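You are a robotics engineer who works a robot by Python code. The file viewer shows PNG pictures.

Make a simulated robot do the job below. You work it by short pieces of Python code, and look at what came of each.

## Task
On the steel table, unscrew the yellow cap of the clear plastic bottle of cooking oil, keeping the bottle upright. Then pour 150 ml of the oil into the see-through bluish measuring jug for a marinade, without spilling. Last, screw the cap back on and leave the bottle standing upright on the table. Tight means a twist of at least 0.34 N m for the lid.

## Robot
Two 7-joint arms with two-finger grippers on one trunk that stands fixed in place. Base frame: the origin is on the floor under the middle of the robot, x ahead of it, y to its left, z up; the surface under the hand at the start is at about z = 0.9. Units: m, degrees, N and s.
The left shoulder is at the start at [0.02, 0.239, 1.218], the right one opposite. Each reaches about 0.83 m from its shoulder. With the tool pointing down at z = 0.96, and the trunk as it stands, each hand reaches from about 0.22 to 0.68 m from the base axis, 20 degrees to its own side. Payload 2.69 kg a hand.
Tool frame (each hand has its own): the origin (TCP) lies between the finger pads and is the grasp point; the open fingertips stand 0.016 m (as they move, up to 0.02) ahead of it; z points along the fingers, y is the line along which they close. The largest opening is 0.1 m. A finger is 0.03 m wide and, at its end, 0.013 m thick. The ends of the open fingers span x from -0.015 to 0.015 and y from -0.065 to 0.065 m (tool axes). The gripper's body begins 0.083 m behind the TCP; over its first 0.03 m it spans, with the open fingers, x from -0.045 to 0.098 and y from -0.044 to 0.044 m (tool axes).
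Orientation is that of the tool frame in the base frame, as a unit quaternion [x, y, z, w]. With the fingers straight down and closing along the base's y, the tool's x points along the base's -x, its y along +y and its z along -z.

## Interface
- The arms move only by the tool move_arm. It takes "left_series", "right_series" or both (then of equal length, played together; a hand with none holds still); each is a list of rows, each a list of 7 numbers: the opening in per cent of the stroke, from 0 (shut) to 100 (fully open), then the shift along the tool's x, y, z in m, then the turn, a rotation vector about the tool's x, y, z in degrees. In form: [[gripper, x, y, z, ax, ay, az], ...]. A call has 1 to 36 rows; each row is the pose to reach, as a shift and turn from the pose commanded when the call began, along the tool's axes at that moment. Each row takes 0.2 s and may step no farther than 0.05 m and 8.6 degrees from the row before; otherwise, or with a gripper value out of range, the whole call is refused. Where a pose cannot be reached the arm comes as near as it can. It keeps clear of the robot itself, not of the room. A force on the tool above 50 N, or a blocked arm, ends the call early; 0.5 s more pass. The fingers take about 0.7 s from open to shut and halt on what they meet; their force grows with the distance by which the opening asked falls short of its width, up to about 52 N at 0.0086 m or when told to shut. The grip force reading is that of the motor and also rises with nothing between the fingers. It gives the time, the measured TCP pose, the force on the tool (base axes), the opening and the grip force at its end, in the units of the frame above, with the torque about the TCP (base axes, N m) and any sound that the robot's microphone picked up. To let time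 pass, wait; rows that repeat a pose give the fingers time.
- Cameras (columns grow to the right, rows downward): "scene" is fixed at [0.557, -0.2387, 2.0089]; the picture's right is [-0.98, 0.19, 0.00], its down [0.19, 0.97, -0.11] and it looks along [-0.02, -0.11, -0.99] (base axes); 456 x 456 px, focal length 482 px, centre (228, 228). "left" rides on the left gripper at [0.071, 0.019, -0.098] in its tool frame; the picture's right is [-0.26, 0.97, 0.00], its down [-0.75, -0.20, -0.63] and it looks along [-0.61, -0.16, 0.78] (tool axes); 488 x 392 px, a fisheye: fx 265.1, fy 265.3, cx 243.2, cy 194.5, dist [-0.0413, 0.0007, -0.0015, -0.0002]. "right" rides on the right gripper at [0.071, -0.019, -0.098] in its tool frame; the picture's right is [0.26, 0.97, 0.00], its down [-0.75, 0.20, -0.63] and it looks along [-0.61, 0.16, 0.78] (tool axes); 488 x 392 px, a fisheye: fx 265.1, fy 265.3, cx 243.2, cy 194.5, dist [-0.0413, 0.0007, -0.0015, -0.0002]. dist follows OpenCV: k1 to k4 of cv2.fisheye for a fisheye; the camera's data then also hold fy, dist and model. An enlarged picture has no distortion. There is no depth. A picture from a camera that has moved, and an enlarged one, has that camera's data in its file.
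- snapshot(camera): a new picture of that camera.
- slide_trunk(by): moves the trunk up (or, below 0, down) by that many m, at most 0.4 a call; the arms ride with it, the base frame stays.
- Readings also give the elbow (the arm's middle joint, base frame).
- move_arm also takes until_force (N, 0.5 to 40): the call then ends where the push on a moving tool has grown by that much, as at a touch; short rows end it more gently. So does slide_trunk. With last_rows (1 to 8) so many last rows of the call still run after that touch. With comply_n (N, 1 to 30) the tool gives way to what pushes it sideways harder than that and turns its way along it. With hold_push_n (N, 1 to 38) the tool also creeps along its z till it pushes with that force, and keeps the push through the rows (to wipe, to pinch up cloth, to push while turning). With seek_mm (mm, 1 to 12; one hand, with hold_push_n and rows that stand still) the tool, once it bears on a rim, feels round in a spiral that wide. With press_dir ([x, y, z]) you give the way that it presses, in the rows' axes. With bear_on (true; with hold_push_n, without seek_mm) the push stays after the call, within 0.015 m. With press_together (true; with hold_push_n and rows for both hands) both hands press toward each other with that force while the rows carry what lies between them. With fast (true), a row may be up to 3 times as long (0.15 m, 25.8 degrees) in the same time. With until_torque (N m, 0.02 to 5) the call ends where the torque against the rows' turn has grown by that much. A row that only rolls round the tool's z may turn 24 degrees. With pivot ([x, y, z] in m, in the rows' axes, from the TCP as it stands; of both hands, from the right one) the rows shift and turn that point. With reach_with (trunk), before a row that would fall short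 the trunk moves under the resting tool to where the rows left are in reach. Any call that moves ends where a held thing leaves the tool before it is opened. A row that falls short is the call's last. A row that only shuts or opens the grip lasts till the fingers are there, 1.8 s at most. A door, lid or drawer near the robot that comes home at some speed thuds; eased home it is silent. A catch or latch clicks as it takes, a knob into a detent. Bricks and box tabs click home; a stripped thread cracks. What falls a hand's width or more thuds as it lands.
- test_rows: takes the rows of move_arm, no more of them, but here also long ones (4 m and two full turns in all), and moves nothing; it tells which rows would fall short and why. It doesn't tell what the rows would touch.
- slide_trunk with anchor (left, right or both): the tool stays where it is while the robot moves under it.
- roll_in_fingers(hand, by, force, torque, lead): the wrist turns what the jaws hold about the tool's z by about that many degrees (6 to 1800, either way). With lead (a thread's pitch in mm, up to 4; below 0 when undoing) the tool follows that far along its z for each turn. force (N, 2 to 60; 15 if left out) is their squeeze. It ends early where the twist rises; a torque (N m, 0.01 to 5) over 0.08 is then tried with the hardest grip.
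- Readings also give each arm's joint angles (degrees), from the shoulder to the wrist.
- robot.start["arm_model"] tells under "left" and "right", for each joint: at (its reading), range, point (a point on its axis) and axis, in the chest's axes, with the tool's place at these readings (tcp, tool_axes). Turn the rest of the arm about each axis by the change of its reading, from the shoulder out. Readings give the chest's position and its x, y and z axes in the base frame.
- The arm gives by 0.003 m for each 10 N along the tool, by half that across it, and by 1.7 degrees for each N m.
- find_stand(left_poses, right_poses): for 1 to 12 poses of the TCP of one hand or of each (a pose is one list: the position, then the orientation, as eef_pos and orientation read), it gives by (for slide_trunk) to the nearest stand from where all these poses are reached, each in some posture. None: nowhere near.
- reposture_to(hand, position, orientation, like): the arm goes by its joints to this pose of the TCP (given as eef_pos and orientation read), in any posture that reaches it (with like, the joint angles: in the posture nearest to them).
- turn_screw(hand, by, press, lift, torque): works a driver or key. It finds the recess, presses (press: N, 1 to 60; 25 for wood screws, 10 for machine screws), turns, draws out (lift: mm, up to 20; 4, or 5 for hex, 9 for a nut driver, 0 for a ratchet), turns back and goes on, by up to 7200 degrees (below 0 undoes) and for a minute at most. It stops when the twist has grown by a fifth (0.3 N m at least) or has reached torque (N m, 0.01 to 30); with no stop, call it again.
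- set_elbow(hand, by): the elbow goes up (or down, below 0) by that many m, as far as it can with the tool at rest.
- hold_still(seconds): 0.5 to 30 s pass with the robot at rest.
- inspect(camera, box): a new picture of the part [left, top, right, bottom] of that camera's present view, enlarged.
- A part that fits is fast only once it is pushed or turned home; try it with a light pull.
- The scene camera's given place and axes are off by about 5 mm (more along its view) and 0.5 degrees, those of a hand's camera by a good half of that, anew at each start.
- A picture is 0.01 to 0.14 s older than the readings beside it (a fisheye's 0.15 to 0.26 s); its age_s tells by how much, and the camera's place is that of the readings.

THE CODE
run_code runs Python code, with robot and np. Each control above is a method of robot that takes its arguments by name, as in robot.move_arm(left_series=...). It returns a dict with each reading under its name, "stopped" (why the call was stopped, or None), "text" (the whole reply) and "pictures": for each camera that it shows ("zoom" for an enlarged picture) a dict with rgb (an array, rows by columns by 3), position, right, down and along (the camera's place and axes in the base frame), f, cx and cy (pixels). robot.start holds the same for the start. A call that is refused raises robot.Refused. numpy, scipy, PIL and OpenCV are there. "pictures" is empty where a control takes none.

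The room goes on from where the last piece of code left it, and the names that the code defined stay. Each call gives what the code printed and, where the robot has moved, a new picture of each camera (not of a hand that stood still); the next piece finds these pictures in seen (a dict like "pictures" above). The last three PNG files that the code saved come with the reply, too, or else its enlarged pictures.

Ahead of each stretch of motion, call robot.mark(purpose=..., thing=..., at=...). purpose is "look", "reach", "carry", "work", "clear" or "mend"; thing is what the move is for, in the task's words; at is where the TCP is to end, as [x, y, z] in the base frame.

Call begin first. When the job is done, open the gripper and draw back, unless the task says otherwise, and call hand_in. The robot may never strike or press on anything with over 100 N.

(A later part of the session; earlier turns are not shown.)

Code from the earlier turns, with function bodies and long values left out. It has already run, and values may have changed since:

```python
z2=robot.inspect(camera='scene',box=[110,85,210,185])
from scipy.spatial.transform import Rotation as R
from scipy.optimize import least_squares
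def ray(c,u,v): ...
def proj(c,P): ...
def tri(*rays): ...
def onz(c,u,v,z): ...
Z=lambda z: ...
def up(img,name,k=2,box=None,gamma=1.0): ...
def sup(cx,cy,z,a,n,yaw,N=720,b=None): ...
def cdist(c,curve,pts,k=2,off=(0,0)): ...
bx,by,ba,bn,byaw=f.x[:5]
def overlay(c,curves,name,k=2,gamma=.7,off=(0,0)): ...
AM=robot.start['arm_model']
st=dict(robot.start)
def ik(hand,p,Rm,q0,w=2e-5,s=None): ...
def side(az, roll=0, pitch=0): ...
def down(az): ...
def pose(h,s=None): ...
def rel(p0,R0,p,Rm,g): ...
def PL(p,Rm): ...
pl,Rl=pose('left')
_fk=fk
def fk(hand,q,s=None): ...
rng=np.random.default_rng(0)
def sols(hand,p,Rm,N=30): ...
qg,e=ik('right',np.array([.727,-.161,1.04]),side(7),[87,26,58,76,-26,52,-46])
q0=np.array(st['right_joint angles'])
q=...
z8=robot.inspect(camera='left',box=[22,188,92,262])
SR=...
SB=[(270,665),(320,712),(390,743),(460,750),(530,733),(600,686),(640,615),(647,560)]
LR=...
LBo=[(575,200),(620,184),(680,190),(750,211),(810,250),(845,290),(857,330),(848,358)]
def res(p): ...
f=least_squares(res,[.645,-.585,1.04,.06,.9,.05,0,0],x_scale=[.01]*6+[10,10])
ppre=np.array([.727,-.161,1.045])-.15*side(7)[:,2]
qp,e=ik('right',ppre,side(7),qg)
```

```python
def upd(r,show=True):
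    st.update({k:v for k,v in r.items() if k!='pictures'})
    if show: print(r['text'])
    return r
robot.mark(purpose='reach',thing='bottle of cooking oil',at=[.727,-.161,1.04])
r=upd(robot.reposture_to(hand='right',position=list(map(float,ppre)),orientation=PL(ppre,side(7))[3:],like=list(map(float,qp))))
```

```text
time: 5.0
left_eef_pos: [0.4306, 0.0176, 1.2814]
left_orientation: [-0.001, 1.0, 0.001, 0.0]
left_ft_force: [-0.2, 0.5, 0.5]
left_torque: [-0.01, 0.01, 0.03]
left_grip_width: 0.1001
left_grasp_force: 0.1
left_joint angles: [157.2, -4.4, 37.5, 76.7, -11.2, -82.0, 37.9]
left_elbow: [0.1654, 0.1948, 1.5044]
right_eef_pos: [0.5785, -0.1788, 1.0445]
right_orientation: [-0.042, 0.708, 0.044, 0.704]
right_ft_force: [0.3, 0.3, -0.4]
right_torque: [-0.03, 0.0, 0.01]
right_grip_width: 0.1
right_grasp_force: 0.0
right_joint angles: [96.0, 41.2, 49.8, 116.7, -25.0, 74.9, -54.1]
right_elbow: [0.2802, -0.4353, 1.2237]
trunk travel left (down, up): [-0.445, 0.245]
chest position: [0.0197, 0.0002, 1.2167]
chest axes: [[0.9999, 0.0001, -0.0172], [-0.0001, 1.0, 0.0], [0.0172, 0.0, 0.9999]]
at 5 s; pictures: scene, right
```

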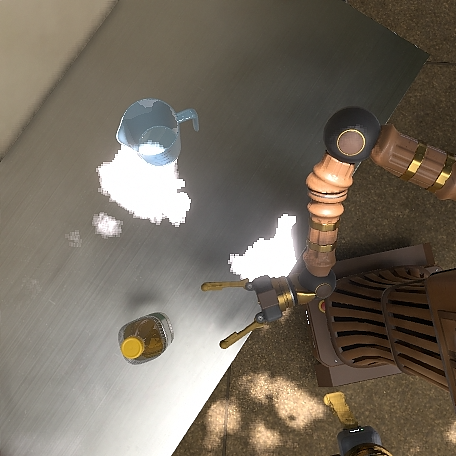

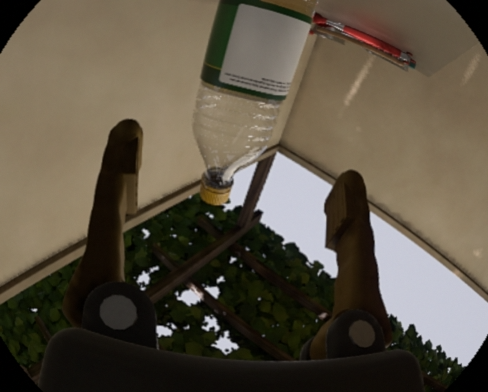

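```python
z9=robot.inspect(camera='right',box=[140,0,350,210])
z10=robot.inspect(camera='right',box=[170,95,290,215])
cur=[sup(bx,by,z,ba,bn,byaw) for z in (.958,1.036,1.09)]+[sup(bx,by,z,.0175,2,0) for z in (1.178,1.158)]
overlay(Z(z9),cur,'a.png');up(Z(z10)['rgb'],'b.png',gamma=.7)
pr,Rr=pose('right')
W=[([.727,-.161,1.04],side(7)),([.6,-.11,1.06],side(18)),([.49,-.05,1.06],side(28)),([.6,-.25,1.08],side(5)),([.68,-.44,1.08],side(-15,30)),([.69,-.44,1.08],side(-17,92))]
print(robot.test_rows(right_series=[rel(pr,Rr,np.array(p),Rm,100) for p,Rm in W])['text'])
```

```text
every row is in reach
at 5 s; pictures: scene, a.png, b.png
```

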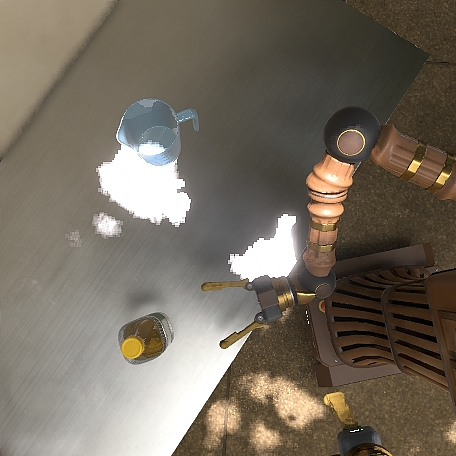

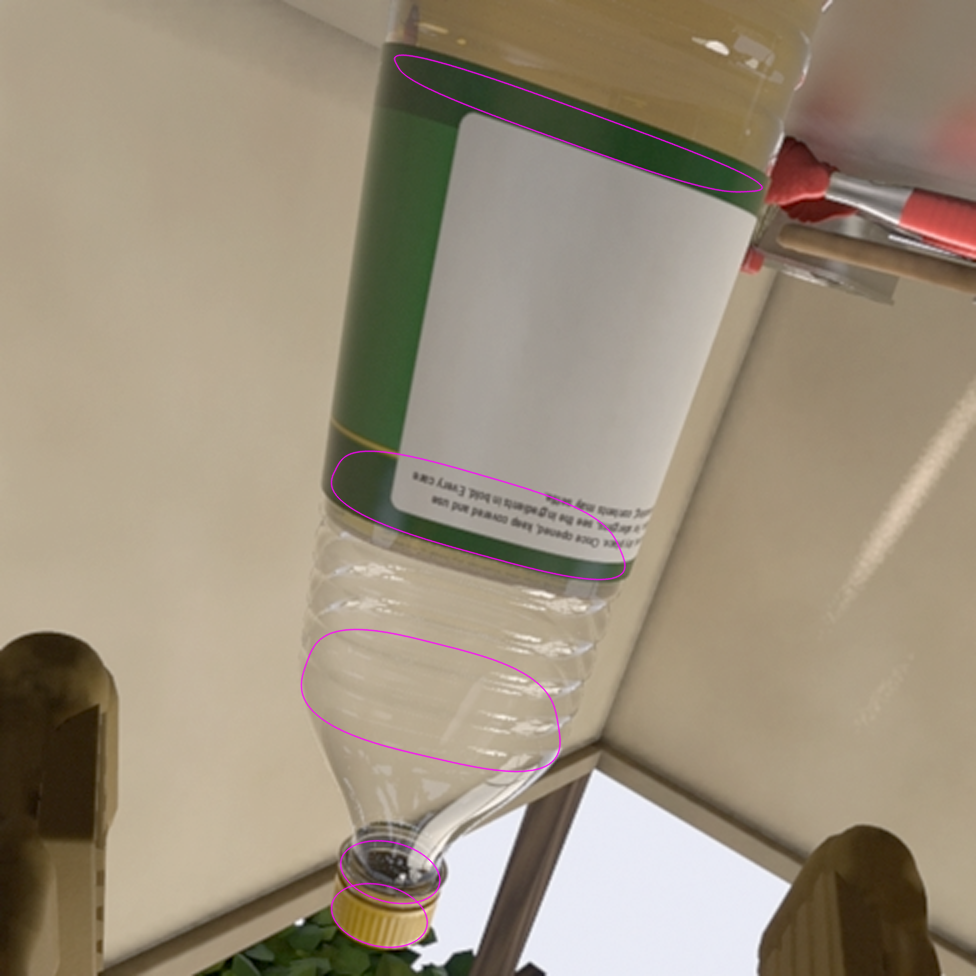

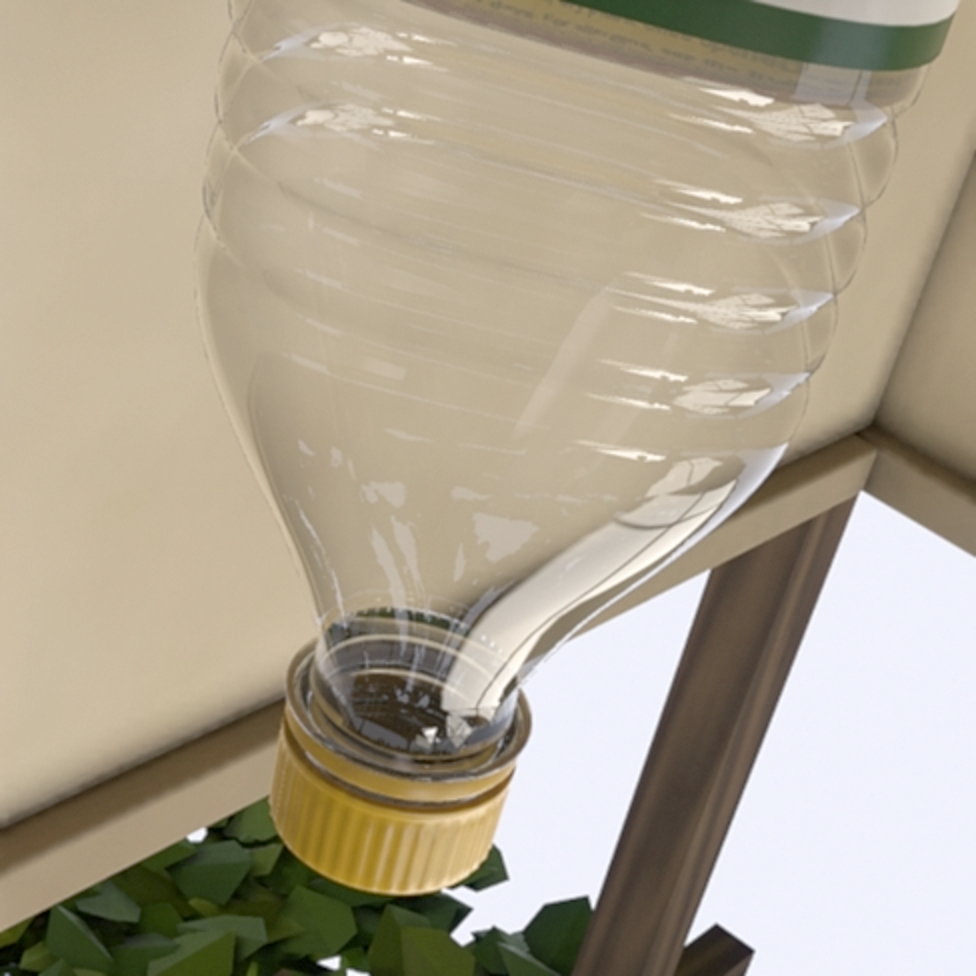

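```python
s=robot.snapshot(camera='left');L=s['pictures']['left']
print(proj(L,pr+Rr@[.071,-.019,-.098]))
za=robot.inspect(camera='left',box=[60,30,230,200])
up(L['rgb'],'a.png');overlay(Z(za),[np.array([pr+Rr@[x,y,z] for x,y,z in [(.098,.044,-.083),(.098,-.044,-.083),(.098,-.044,-.113),(.098,.044,-.113),(.098,.044,-.083),(-.045,.044,-.083)]])],'b.png')
```

```text
[[128.2186 131.9232]]
at 5 s; pictures: a.png, b.png
```

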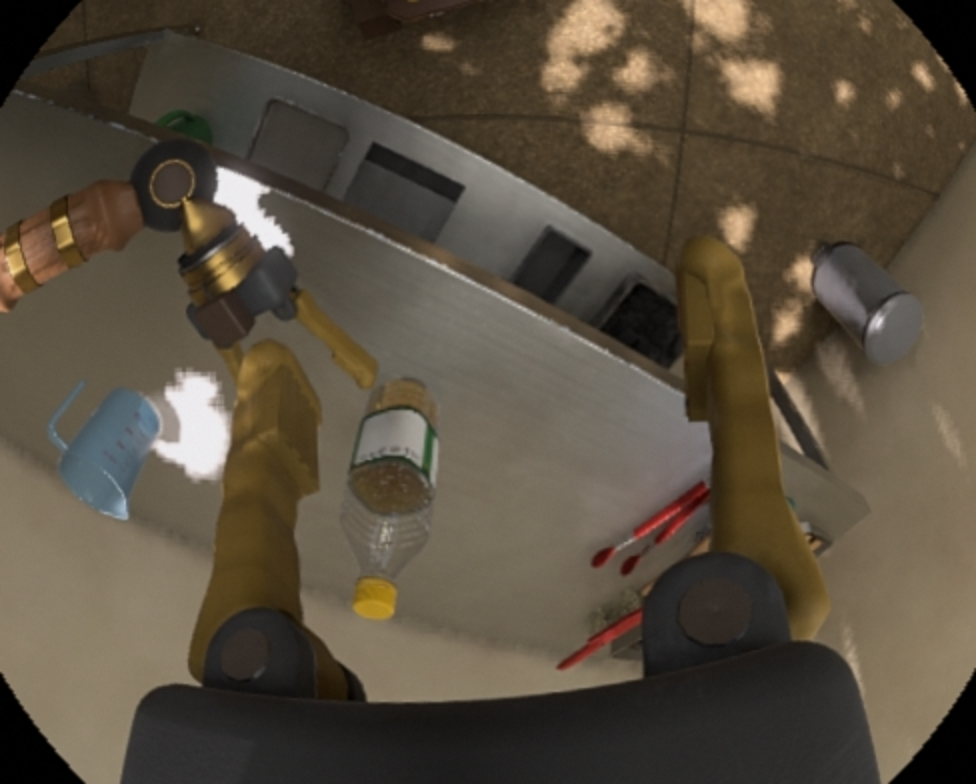

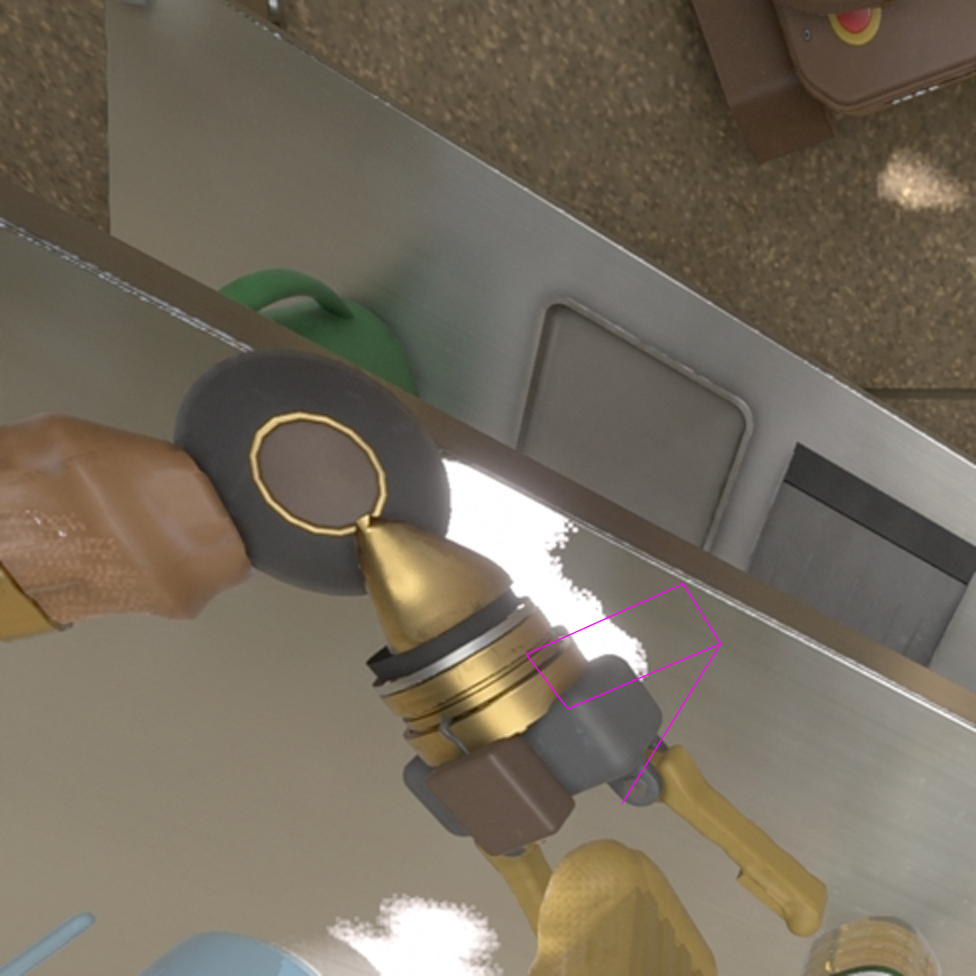

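```python
from scipy.interpolate import PchipInterpolator
from scipy.spatial.transform import Slerp
CMD={'right':(ppre.copy(),side(7)),'left':pose('left')}
def ease(n): 
    t=np.arange(1,n+1)/n;return t*t*(3-2*t)
def line(h,p,Rm,n,g,g0=None):
    p0,R0=CMD[h];rv=R.from_matrix(R0.T@Rm).as_rotvec();g0=g if g0 is None else g0
    return [(p0+(np.array(p)-p0)*s,R0@R.from_rotvec(rv*s).as_matrix(),g0+(g-g0)*s) for s in ease(n)]
def go(show=True,test=False,**kw):
    a={k:v for k,v in kw.items() if k not in('left','right')}
    for h in('left','right'):
        if h in kw: a[h+'_series']=[rel(*CMD[h],np.array(p),Rm,g) for p,Rm,g in kw[h]]
    if test:
        for h in('left','right'):
            if h in kw:
                d=np.diff(np.r_[[[0]*7],a[h+'_series']],axis=0);print(h,len(d),'max step',np.linalg.norm(d[:,1:4],axis=1).max(),np.linalg.norm(d[:,4:],axis=1).max())
        return robot.test_rows(**a)['text']
    r=upd(robot.move_arm(**a),False)
    for h in('left','right'):
        if h in kw: CMD[h]=(np.array(kw[h][-1][0]),kw[h][-1][1]) if not r['stopped'] else pose(h)
    if show: brief(r)
    return r
def brief(r):
    print('stopped:',r['stopped']);print('\n'.join(l for l in r['text'].split('\n') if not any(k in l for k in('elbow:','chest axes','trunk travel'))))
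pg=np.array([.728,-.161,1.022])
rows=line('right',pg,side(7),8,100)+[(pg,side(7),86),(pg,side(7),73)]
r=go(right=rows)
```

```text
stopped: None
time: 8.1
left_eef_pos: [0.4306, 0.0176, 1.2814]
left_orientation: [-0.001, 1.0, 0.001, 0.0]
left_ft_force: [0.1, 0.6, -0.4]
left_mean force: [-0.1, 0.31, -0.16]
left_torque: [-0.04, 0.03, -0.02]
left_grip_width: 0.1001
left_grasp_force: 0.1
left_joint angles: [157.2, -4.4, 37.5, 76.9, -11.2, -81.8, 38.0]
right_eef_pos: [0.7296, -0.1613, 1.0231]
right_orientation: [-0.04, 0.707, 0.044, 0.705]
right_ft_force: [0.1, -0.5, 1.9]
right_mean force: [0.82, -0.71, 1.36]
right_torque: [-0.07, 0.01, 0.07]
right_grip_width: 0.0857
right_grasp_force: 45.8
right_joint angles: [88.8, 25.1, 55.5, 76.1, -24.5, 52.7, -44.0]
right joints allow a turn about the tool's z of: [290.0, -190.0]
chest position: [0.021, 0.0001, 1.218]
at 8 s; pictures: scene, right
```

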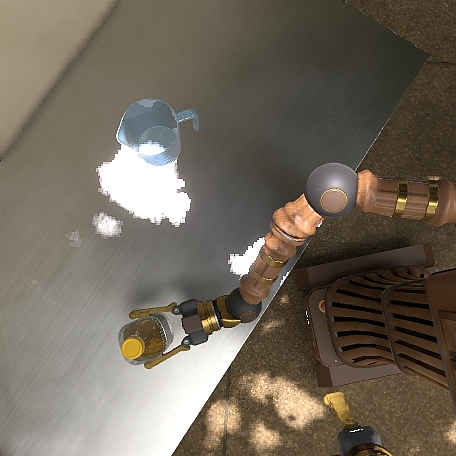

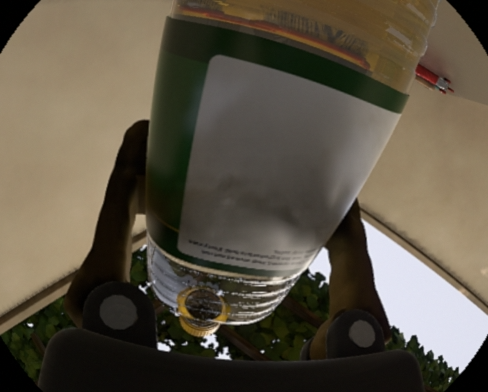

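```python
zb=robot.inspect(camera='scene',box=[110,290,200,380])
zc=robot.inspect(camera='left',box=[130,170,270,310])
up(Z(zb)['rgb'],'a.png',gamma=.7);overlay(Z(zc),cur,'b.png')
```

```text
at 8 s; pictures: a.png, b.png
```

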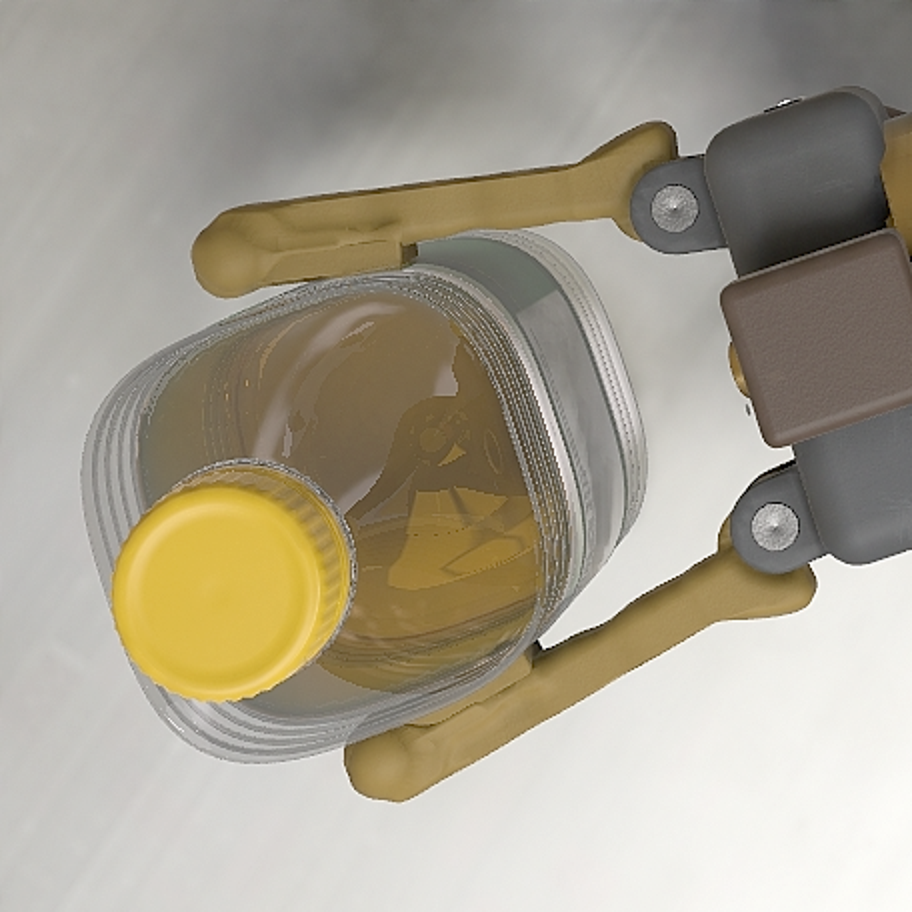

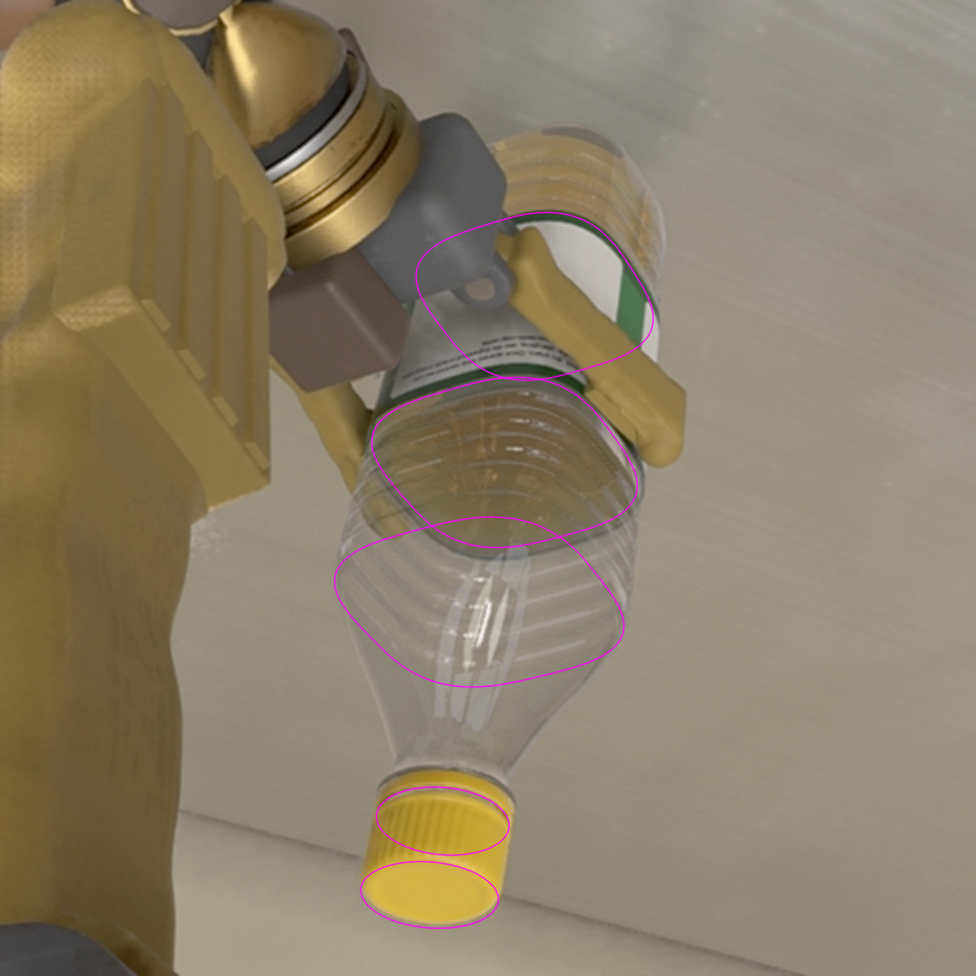

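```python
zr0=robot.inspect(camera='right',box=[150,260,250,360])
robot.mark(purpose='carry',thing='bottle of cooking oil',at=[.49,-.05,1.05])
r=go(right=line('right',[.715,-.157,1.05],side(8),5,73))
zr1=robot.inspect(camera='right',box=[150,260,250,360])
up(np.hstack([Z(zr0)['rgb'],Z(zr1)['rgb']]),'a.png',k=1.5,gamma=.8)
```

```text
stopped: None
time: 9.9
left_eef_pos: [0.4306, 0.0175, 1.2814]
left_orientation: [-0.001, 1.0, 0.001, 0.0]
left_ft_force: [0.2, -0.4, -0.4]
left_torque: [-0.01, -0.01, 0.02]
left_grip_width: 0.1001
left_grasp_force: 0.0
left_joint angles: [157.2, -4.4, 37.5, 76.9, -11.2, -81.8, 38.0]
right_eef_pos: [0.7159, -0.1567, 1.0476]
right_orientation: [-0.048, 0.705, 0.051, 0.706]
right_ft_force: [0.0, -1.5, 0.1]
right_torque: [0.01, -0.01, 0.03]
right_grip_width: 0.0873
right_grasp_force: 42.7
right_joint angles: [92.8, 27.5, 54.9, 82.8, -22.5, 53.8, -46.3]
right joints allow a turn about the tool's z of: [300.0, -180.0]
chest position: [0.021, 0.0, 1.218]
at 10 s; pictures: scene, right, a.png
```

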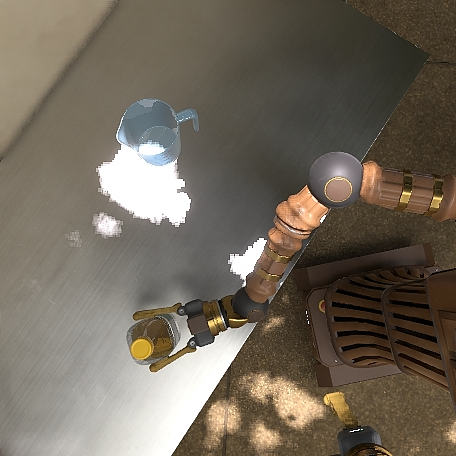

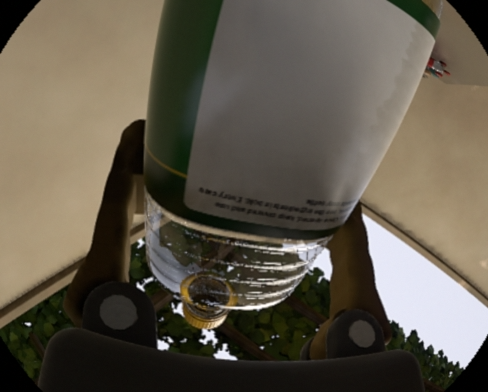

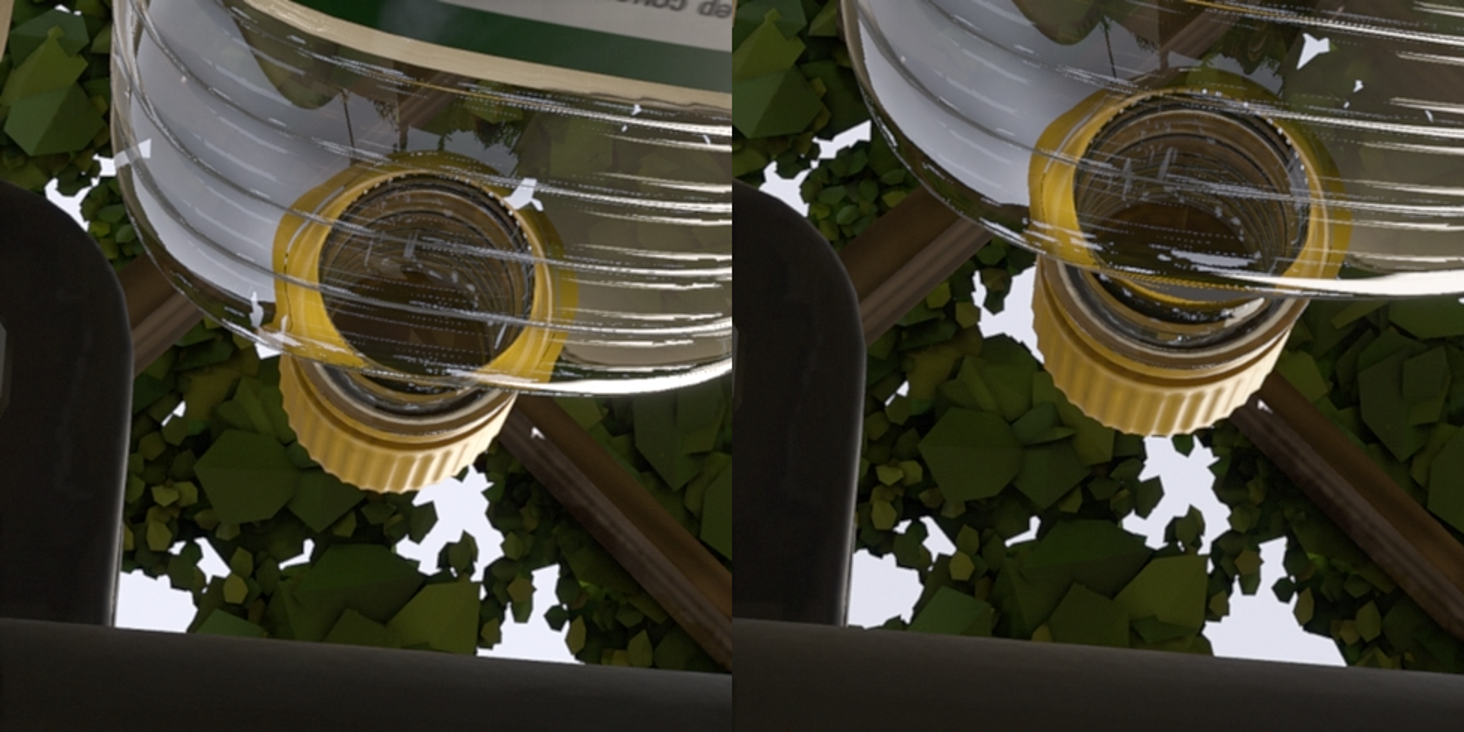

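```python
zb=robot.inspect(camera='scene',box=[110,290,200,380])
zc=robot.inspect(camera='left',box=[130,170,270,310])
up(Z(zb)['rgb'],'a.png',gamma=.7);overlay(Z(zc),cur,'b.png')
print(r['text'])
```

```text
time: 9.9
left_eef_pos: [0.4306, 0.0175, 1.2814]
left_orientation: [-0.001, 1.0, 0.001, 0.0]
left_ft_force: [0.2, -0.4, -0.4]
left_torque: [-0.01, -0.01, 0.02]
left_grip_width: 0.1001
left_grasp_force: 0.0
left_joint angles: [157.2, -4.4, 37.5, 76.9, -11.2, -81.8, 38.0]
left_elbow: [0.1653, 0.1977, 1.5022]
right_eef_pos: [0.7159, -0.1567, 1.0476]
right_orientation: [-0.048, 0.705, 0.051, 0.706]
right_ft_force: [0.0, -1.5, 0.1]
right_torque: [0.01, -0.01, 0.03]
right_grip_width: 0.0873
right_grasp_force: 42.7
right_joint angles: [92.8, 27.5, 54.9, 82.8, -22.5, 53.8, -46.3]
right_elbow: [0.3176, -0.3634, 1.2189]
right joints allow a turn about the tool's z of: [300.0, -180.0]
trunk travel left (down, up): [-0.445, 0.245]
chest position: [0.021, 0.0, 1.218]
chest axes: [[0.9999, 0.0001, -0.0173], [0.0, 1.0, 0.0002], [0.0173, -0.0002, 0.9999]]
at 10 s; pictures: a.png, b.png
```

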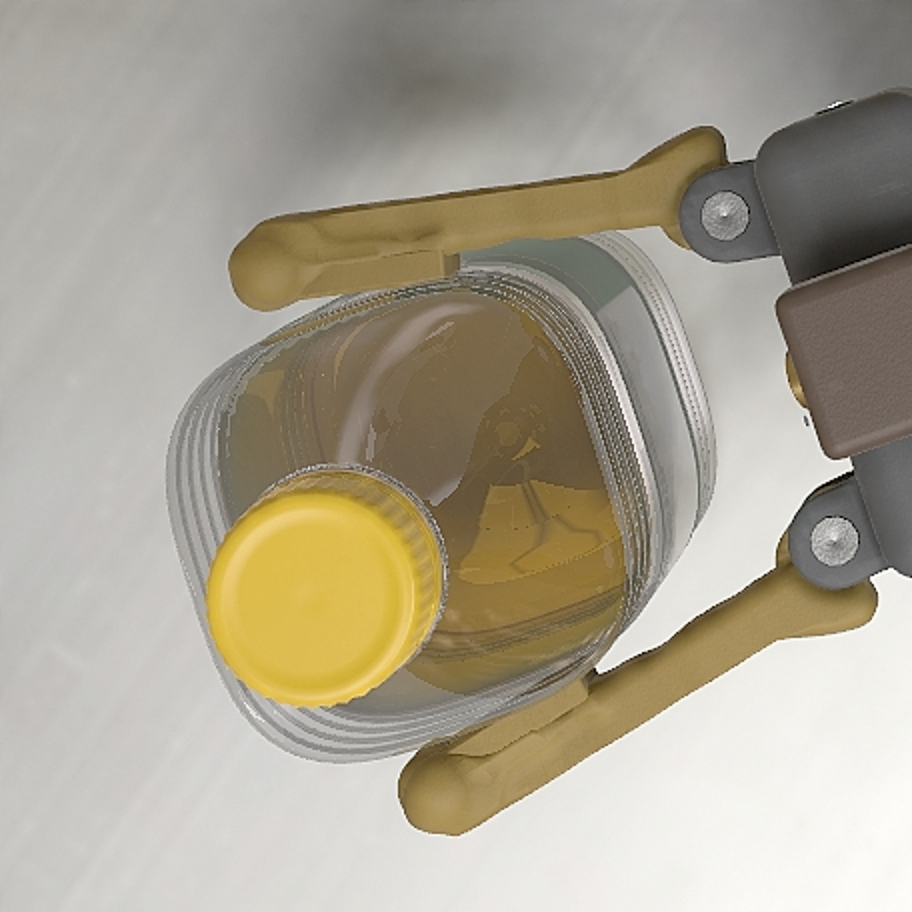

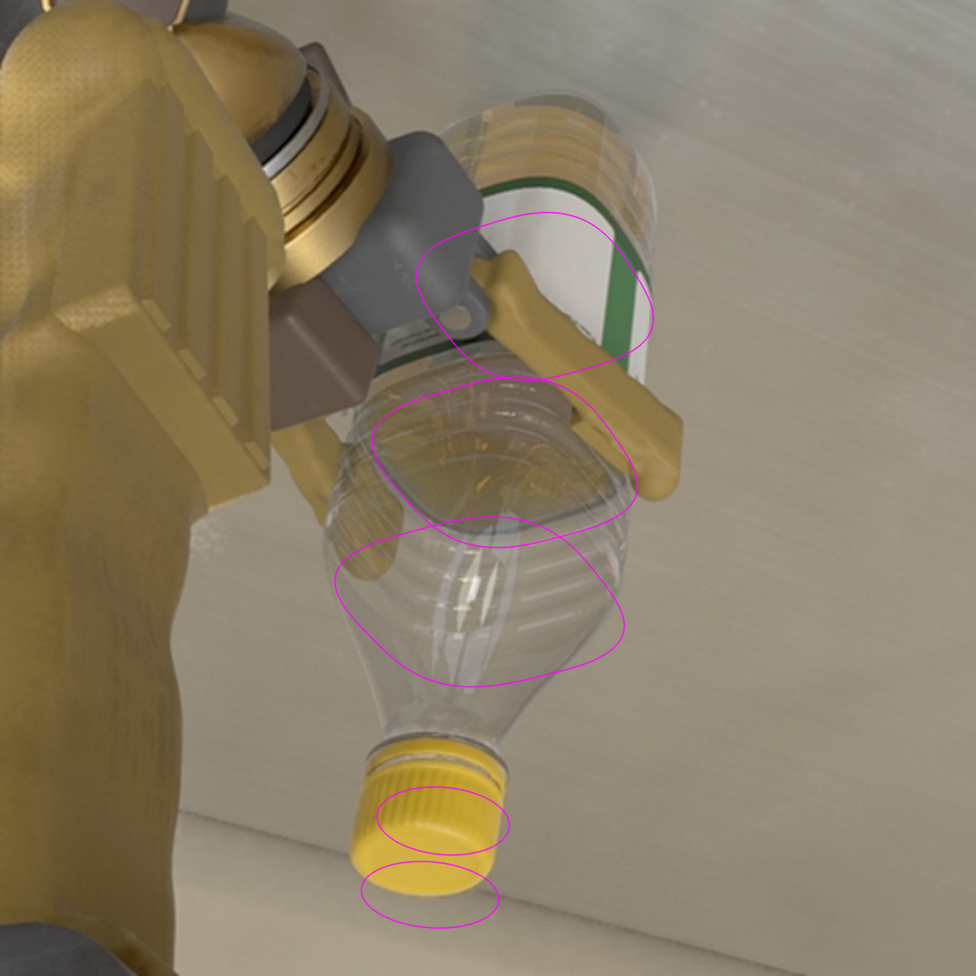

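```python
print(tri(ray(Z(zb),217/2,597/2),ray(Z(zc),430/2,893/2)));print(tri(ray(Z(zb),311/2,604/2),ray(Z(zc),424/2,860/2)))
def toolcam(c,h,s=None):
    p,Rm=pose(h,s);d=dict(c);d['position']=Rm.T@(c['position']-p)
    for k in('right','down','along'): d[k]=Rm.T@c[k]
    return d
def onx(c,u,v,x):
    o,d=ray(c,u,v);return o+d*(x-o[0])/d[0]
# finger outline from the scene view, in the tool frame
pr,Rr=pose('right')
pv=(onz(Z(zb),724/2,216/2,1.0476+.018)+onz(Z(zb),836/2,541/2,1.0476+.018))/2
for n,uv in dict(pivA=(724,216),pivB=(836,541),padrearA=(460,276),padrearA_top=(458,252),padfrontA=(305,297),tipA=(230,268),padrearB=(588,670),padfrontB=(452,742),tipB=(402,805)).items():
    print(n,Rr.T@(onz(Z(zb),uv[0]/2,uv[1]/2,1.0476+.015)-pv))
zd=robot.inspect(camera='right',box=[90,110,210,230]);ze=robot.inspect(camera='right',box=[290,180,410,300])
up(Z(zd)['rgb'],'a.png',gamma=.5);up(Z(ze)['rgb'],'b.png',gamma=.5)
```

```text
(array([ 0.7378, -0.1642,  1.1728]), [np.float64(0.0024999252457862595), np.float64(0.002499925245786297)])
(array([ 0.7228, -0.1598,  1.1719]), [np.float64(0.0023359392721794547), np.float64(0.002335939272179409)])
pivA [ 0.0029 -0.0322  0.0006]
pivB [ 0.0031  0.0325 -0.    ]
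padrearA [ 0.0029 -0.0381  0.0518]
padrearA_top [ 0.0029 -0.0425  0.0508]
padfrontA [ 0.003  -0.0441  0.081 ]
tipA [ 0.0029 -0.054   0.0928]
padrearB [0.0033 0.0397 0.052 ]
padfrontB [0.0033 0.0438 0.0804]
tipB [0.0034 0.0517 0.093 ]
at 10 s; pictures: a.png, b.png
```

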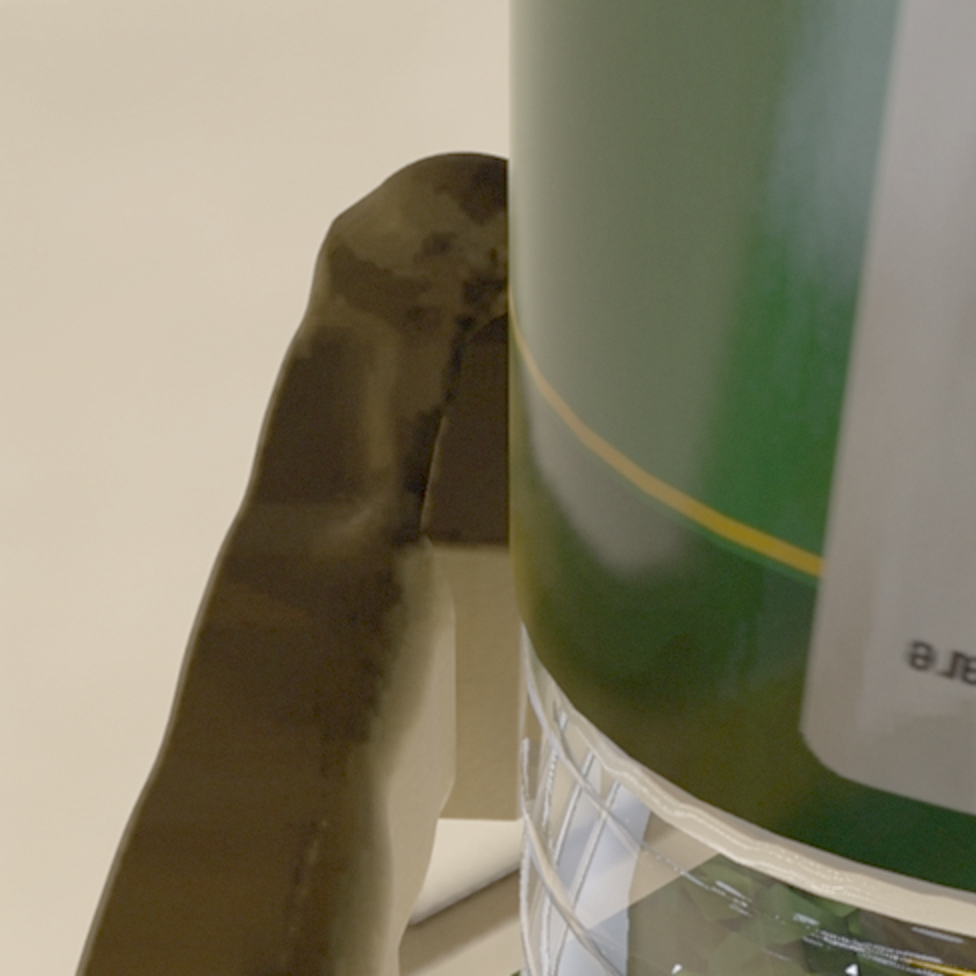

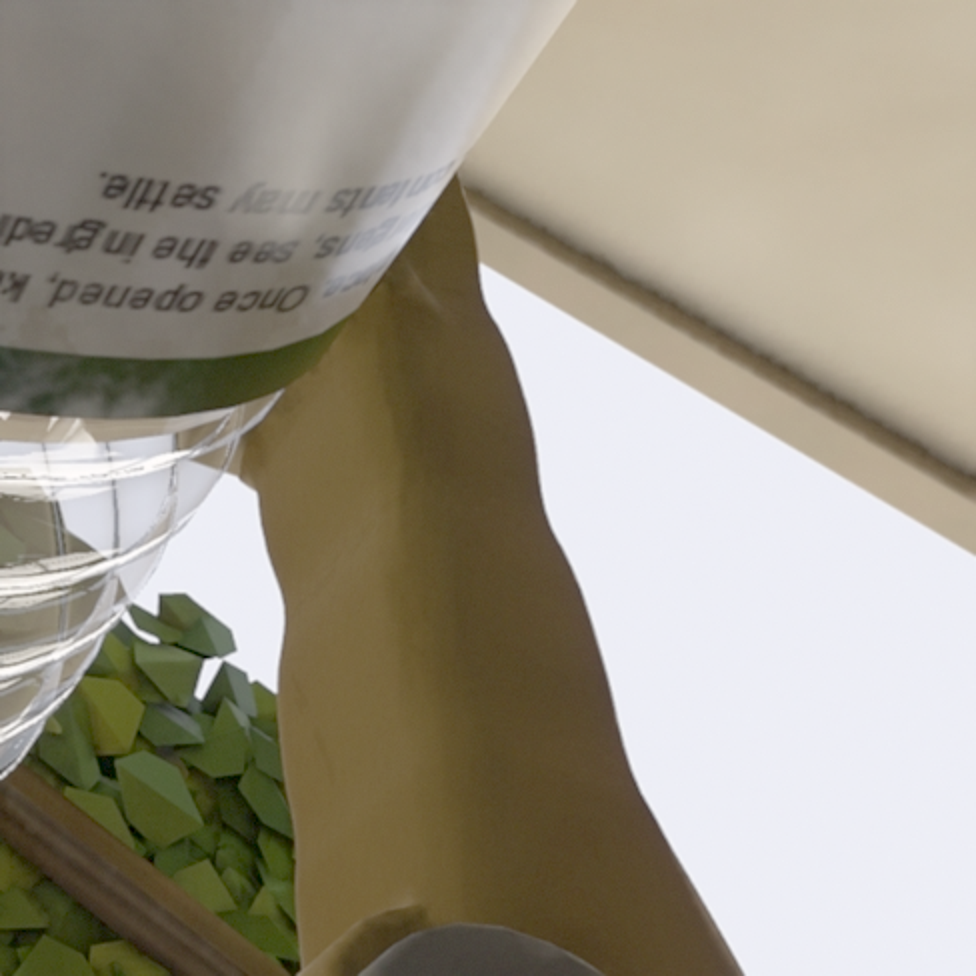

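```python
r=upd(robot.hold_still(seconds=1.0),False);brief(r)
```

```text
stopped: None
time: 10.9
left_eef_pos: [0.4305, 0.0174, 1.2814]
left_orientation: [-0.001, 1.0, 0.001, 0.0]
left_ft_force: [0.2, 0.1, 0.3]
left_mean force: [-0.16, 0.11, -0.13]
left_torque: [0.01, -0.03, 0.0]
left_grip_width: 0.1001
left_grasp_force: 0.1
left_joint angles: [157.2, -4.4, 37.5, 76.9, -11.2, -81.8, 38.0]
right_eef_pos: [0.7158, -0.1566, 1.0476]
right_orientation: [-0.048, 0.705, 0.051, 0.706]
right_ft_force: [-0.4, -0.5, 1.0]
right_mean force: [0.11, -1.64, 0.49]
right_torque: [-0.03, -0.02, -0.03]
right_grip_width: 0.0873
right_grasp_force: 51.4
right_joint angles: [92.8, 27.5, 54.9, 82.8, -22.5, 53.8, -46.3]
chest position: [0.0209, -0.0001, 1.218]
at 11 s; pictures: scene
```

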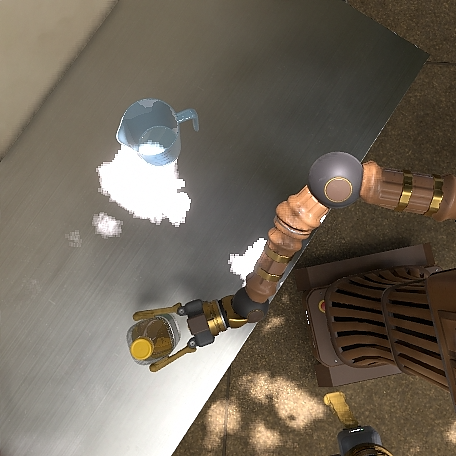

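```python
pg=np.array([.7305,-.1545,1.02])
robot.mark(purpose='mend',thing='bottle of cooking oil',at=list(map(float,pg)))
rows=[(*CMD['right'],100)]+line('right',pg,side(8),4,100)+[(pg,side(8),0),(pg,side(8),0)]
r=go(right=rows)
zr0=robot.inspect(camera='right',box=[150,270,250,370])
zb=robot.inspect(camera='scene',box=[110,290,200,380])
```

```text
stopped: None
time: 13.8
left_eef_pos: [0.4309, 0.0175, 1.2813]
left_orientation: [-0.001, 1.0, 0.001, 0.0]
left_ft_force: [-1.3, 0.1, -0.1]
left_mean force: [0.05, -0.05, 0.03]
left_torque: [0.01, 0.01, 0.01]
left_grip_width: 0.1001
left_grasp_force: 0.0
left_joint angles: [157.2, -4.4, 37.5, 76.9, -11.2, -81.8, 38.0]
right_eef_pos: [0.7302, -0.1547, 1.02]
right_orientation: [-0.046, 0.706, 0.049, 0.705]
right_ft_force: [0.8, -0.5, 0.6]
right_mean force: [0.6, -1.2, -0.18]
right_torque: [-0.01, -0.06, 0.04]
right_grip_width: 0.0907
right_grasp_force: 51.8
right_joint angles: [88.8, 24.1, 54.6, 75.2, -25.2, 52.3, -42.5]
right joints allow a turn about the tool's z of: [290.0, -190.0]
chest position: [0.0213, 0.0001, 1.218]
at 14 s; pictures: scene, right, 049_zoom.png, 050_zoom.png
```

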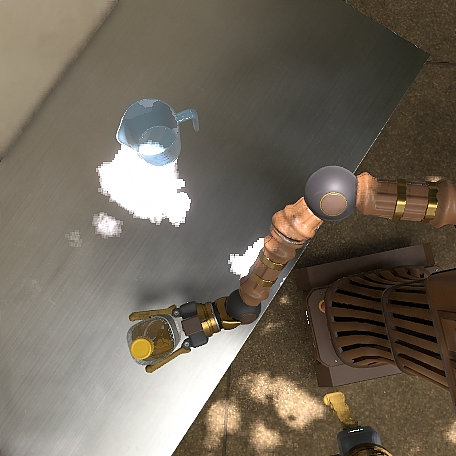

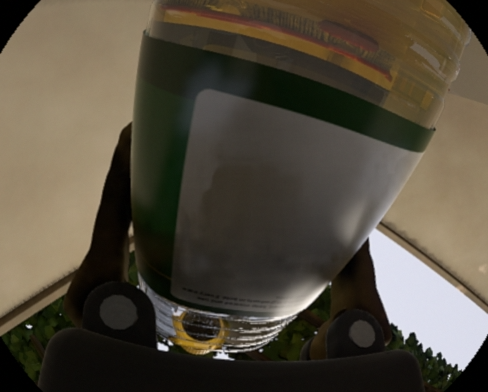

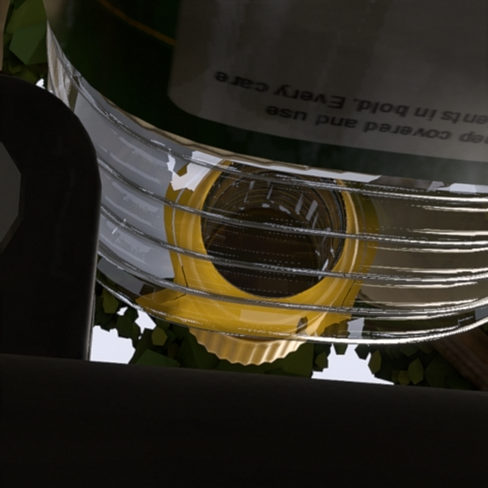

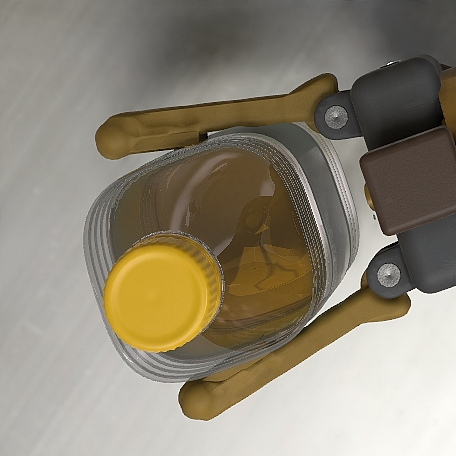

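```python
ref_right=seen['right']
robot.mark(purpose='carry',thing='bottle of cooking oil',at=[.50,-.05,1.045])
r=go(right=line('right',[.722,-.152,1.043],side(8.5),4,0))
zr1=robot.inspect(camera='right',box=[150,270,250,370])
up(np.hstack([Z(zr0)['rgb'],Z(zr1)['rgb']]),'a.png',k=1.2,gamma=.8)
```

```text
stopped: None
time: 15.0
left_eef_pos: [0.43, 0.0176, 1.282]
left_orientation: [-0.001, 1.0, 0.001, 0.0]
left_ft_force: [-0.3, 0.1, 0.2]
left_torque: [-0.05, 0.0, -0.02]
left_grip_width: 0.1001
left_grasp_force: 0.0
left_joint angles: [157.2, -4.4, 37.5, 76.9, -11.2, -81.8, 38.0]
right_eef_pos: [0.7224, -0.1528, 1.0419]
right_orientation: [-0.05, 0.705, 0.054, 0.705]
right_ft_force: [0.2, -0.5, -6.4]
right_torque: [-0.01, -0.14, 0.03]
right_grip_width: 0.0907
right_grasp_force: 51.6
right_joint angles: [92.2, 25.9, 54.3, 80.2, -23.0, 53.0, -44.6]
right joints allow a turn about the tool's z of: [300.0, -190.0]
chest position: [0.0213, 0.0006, 1.2183]
at 15 s; pictures: scene, right, a.png
```

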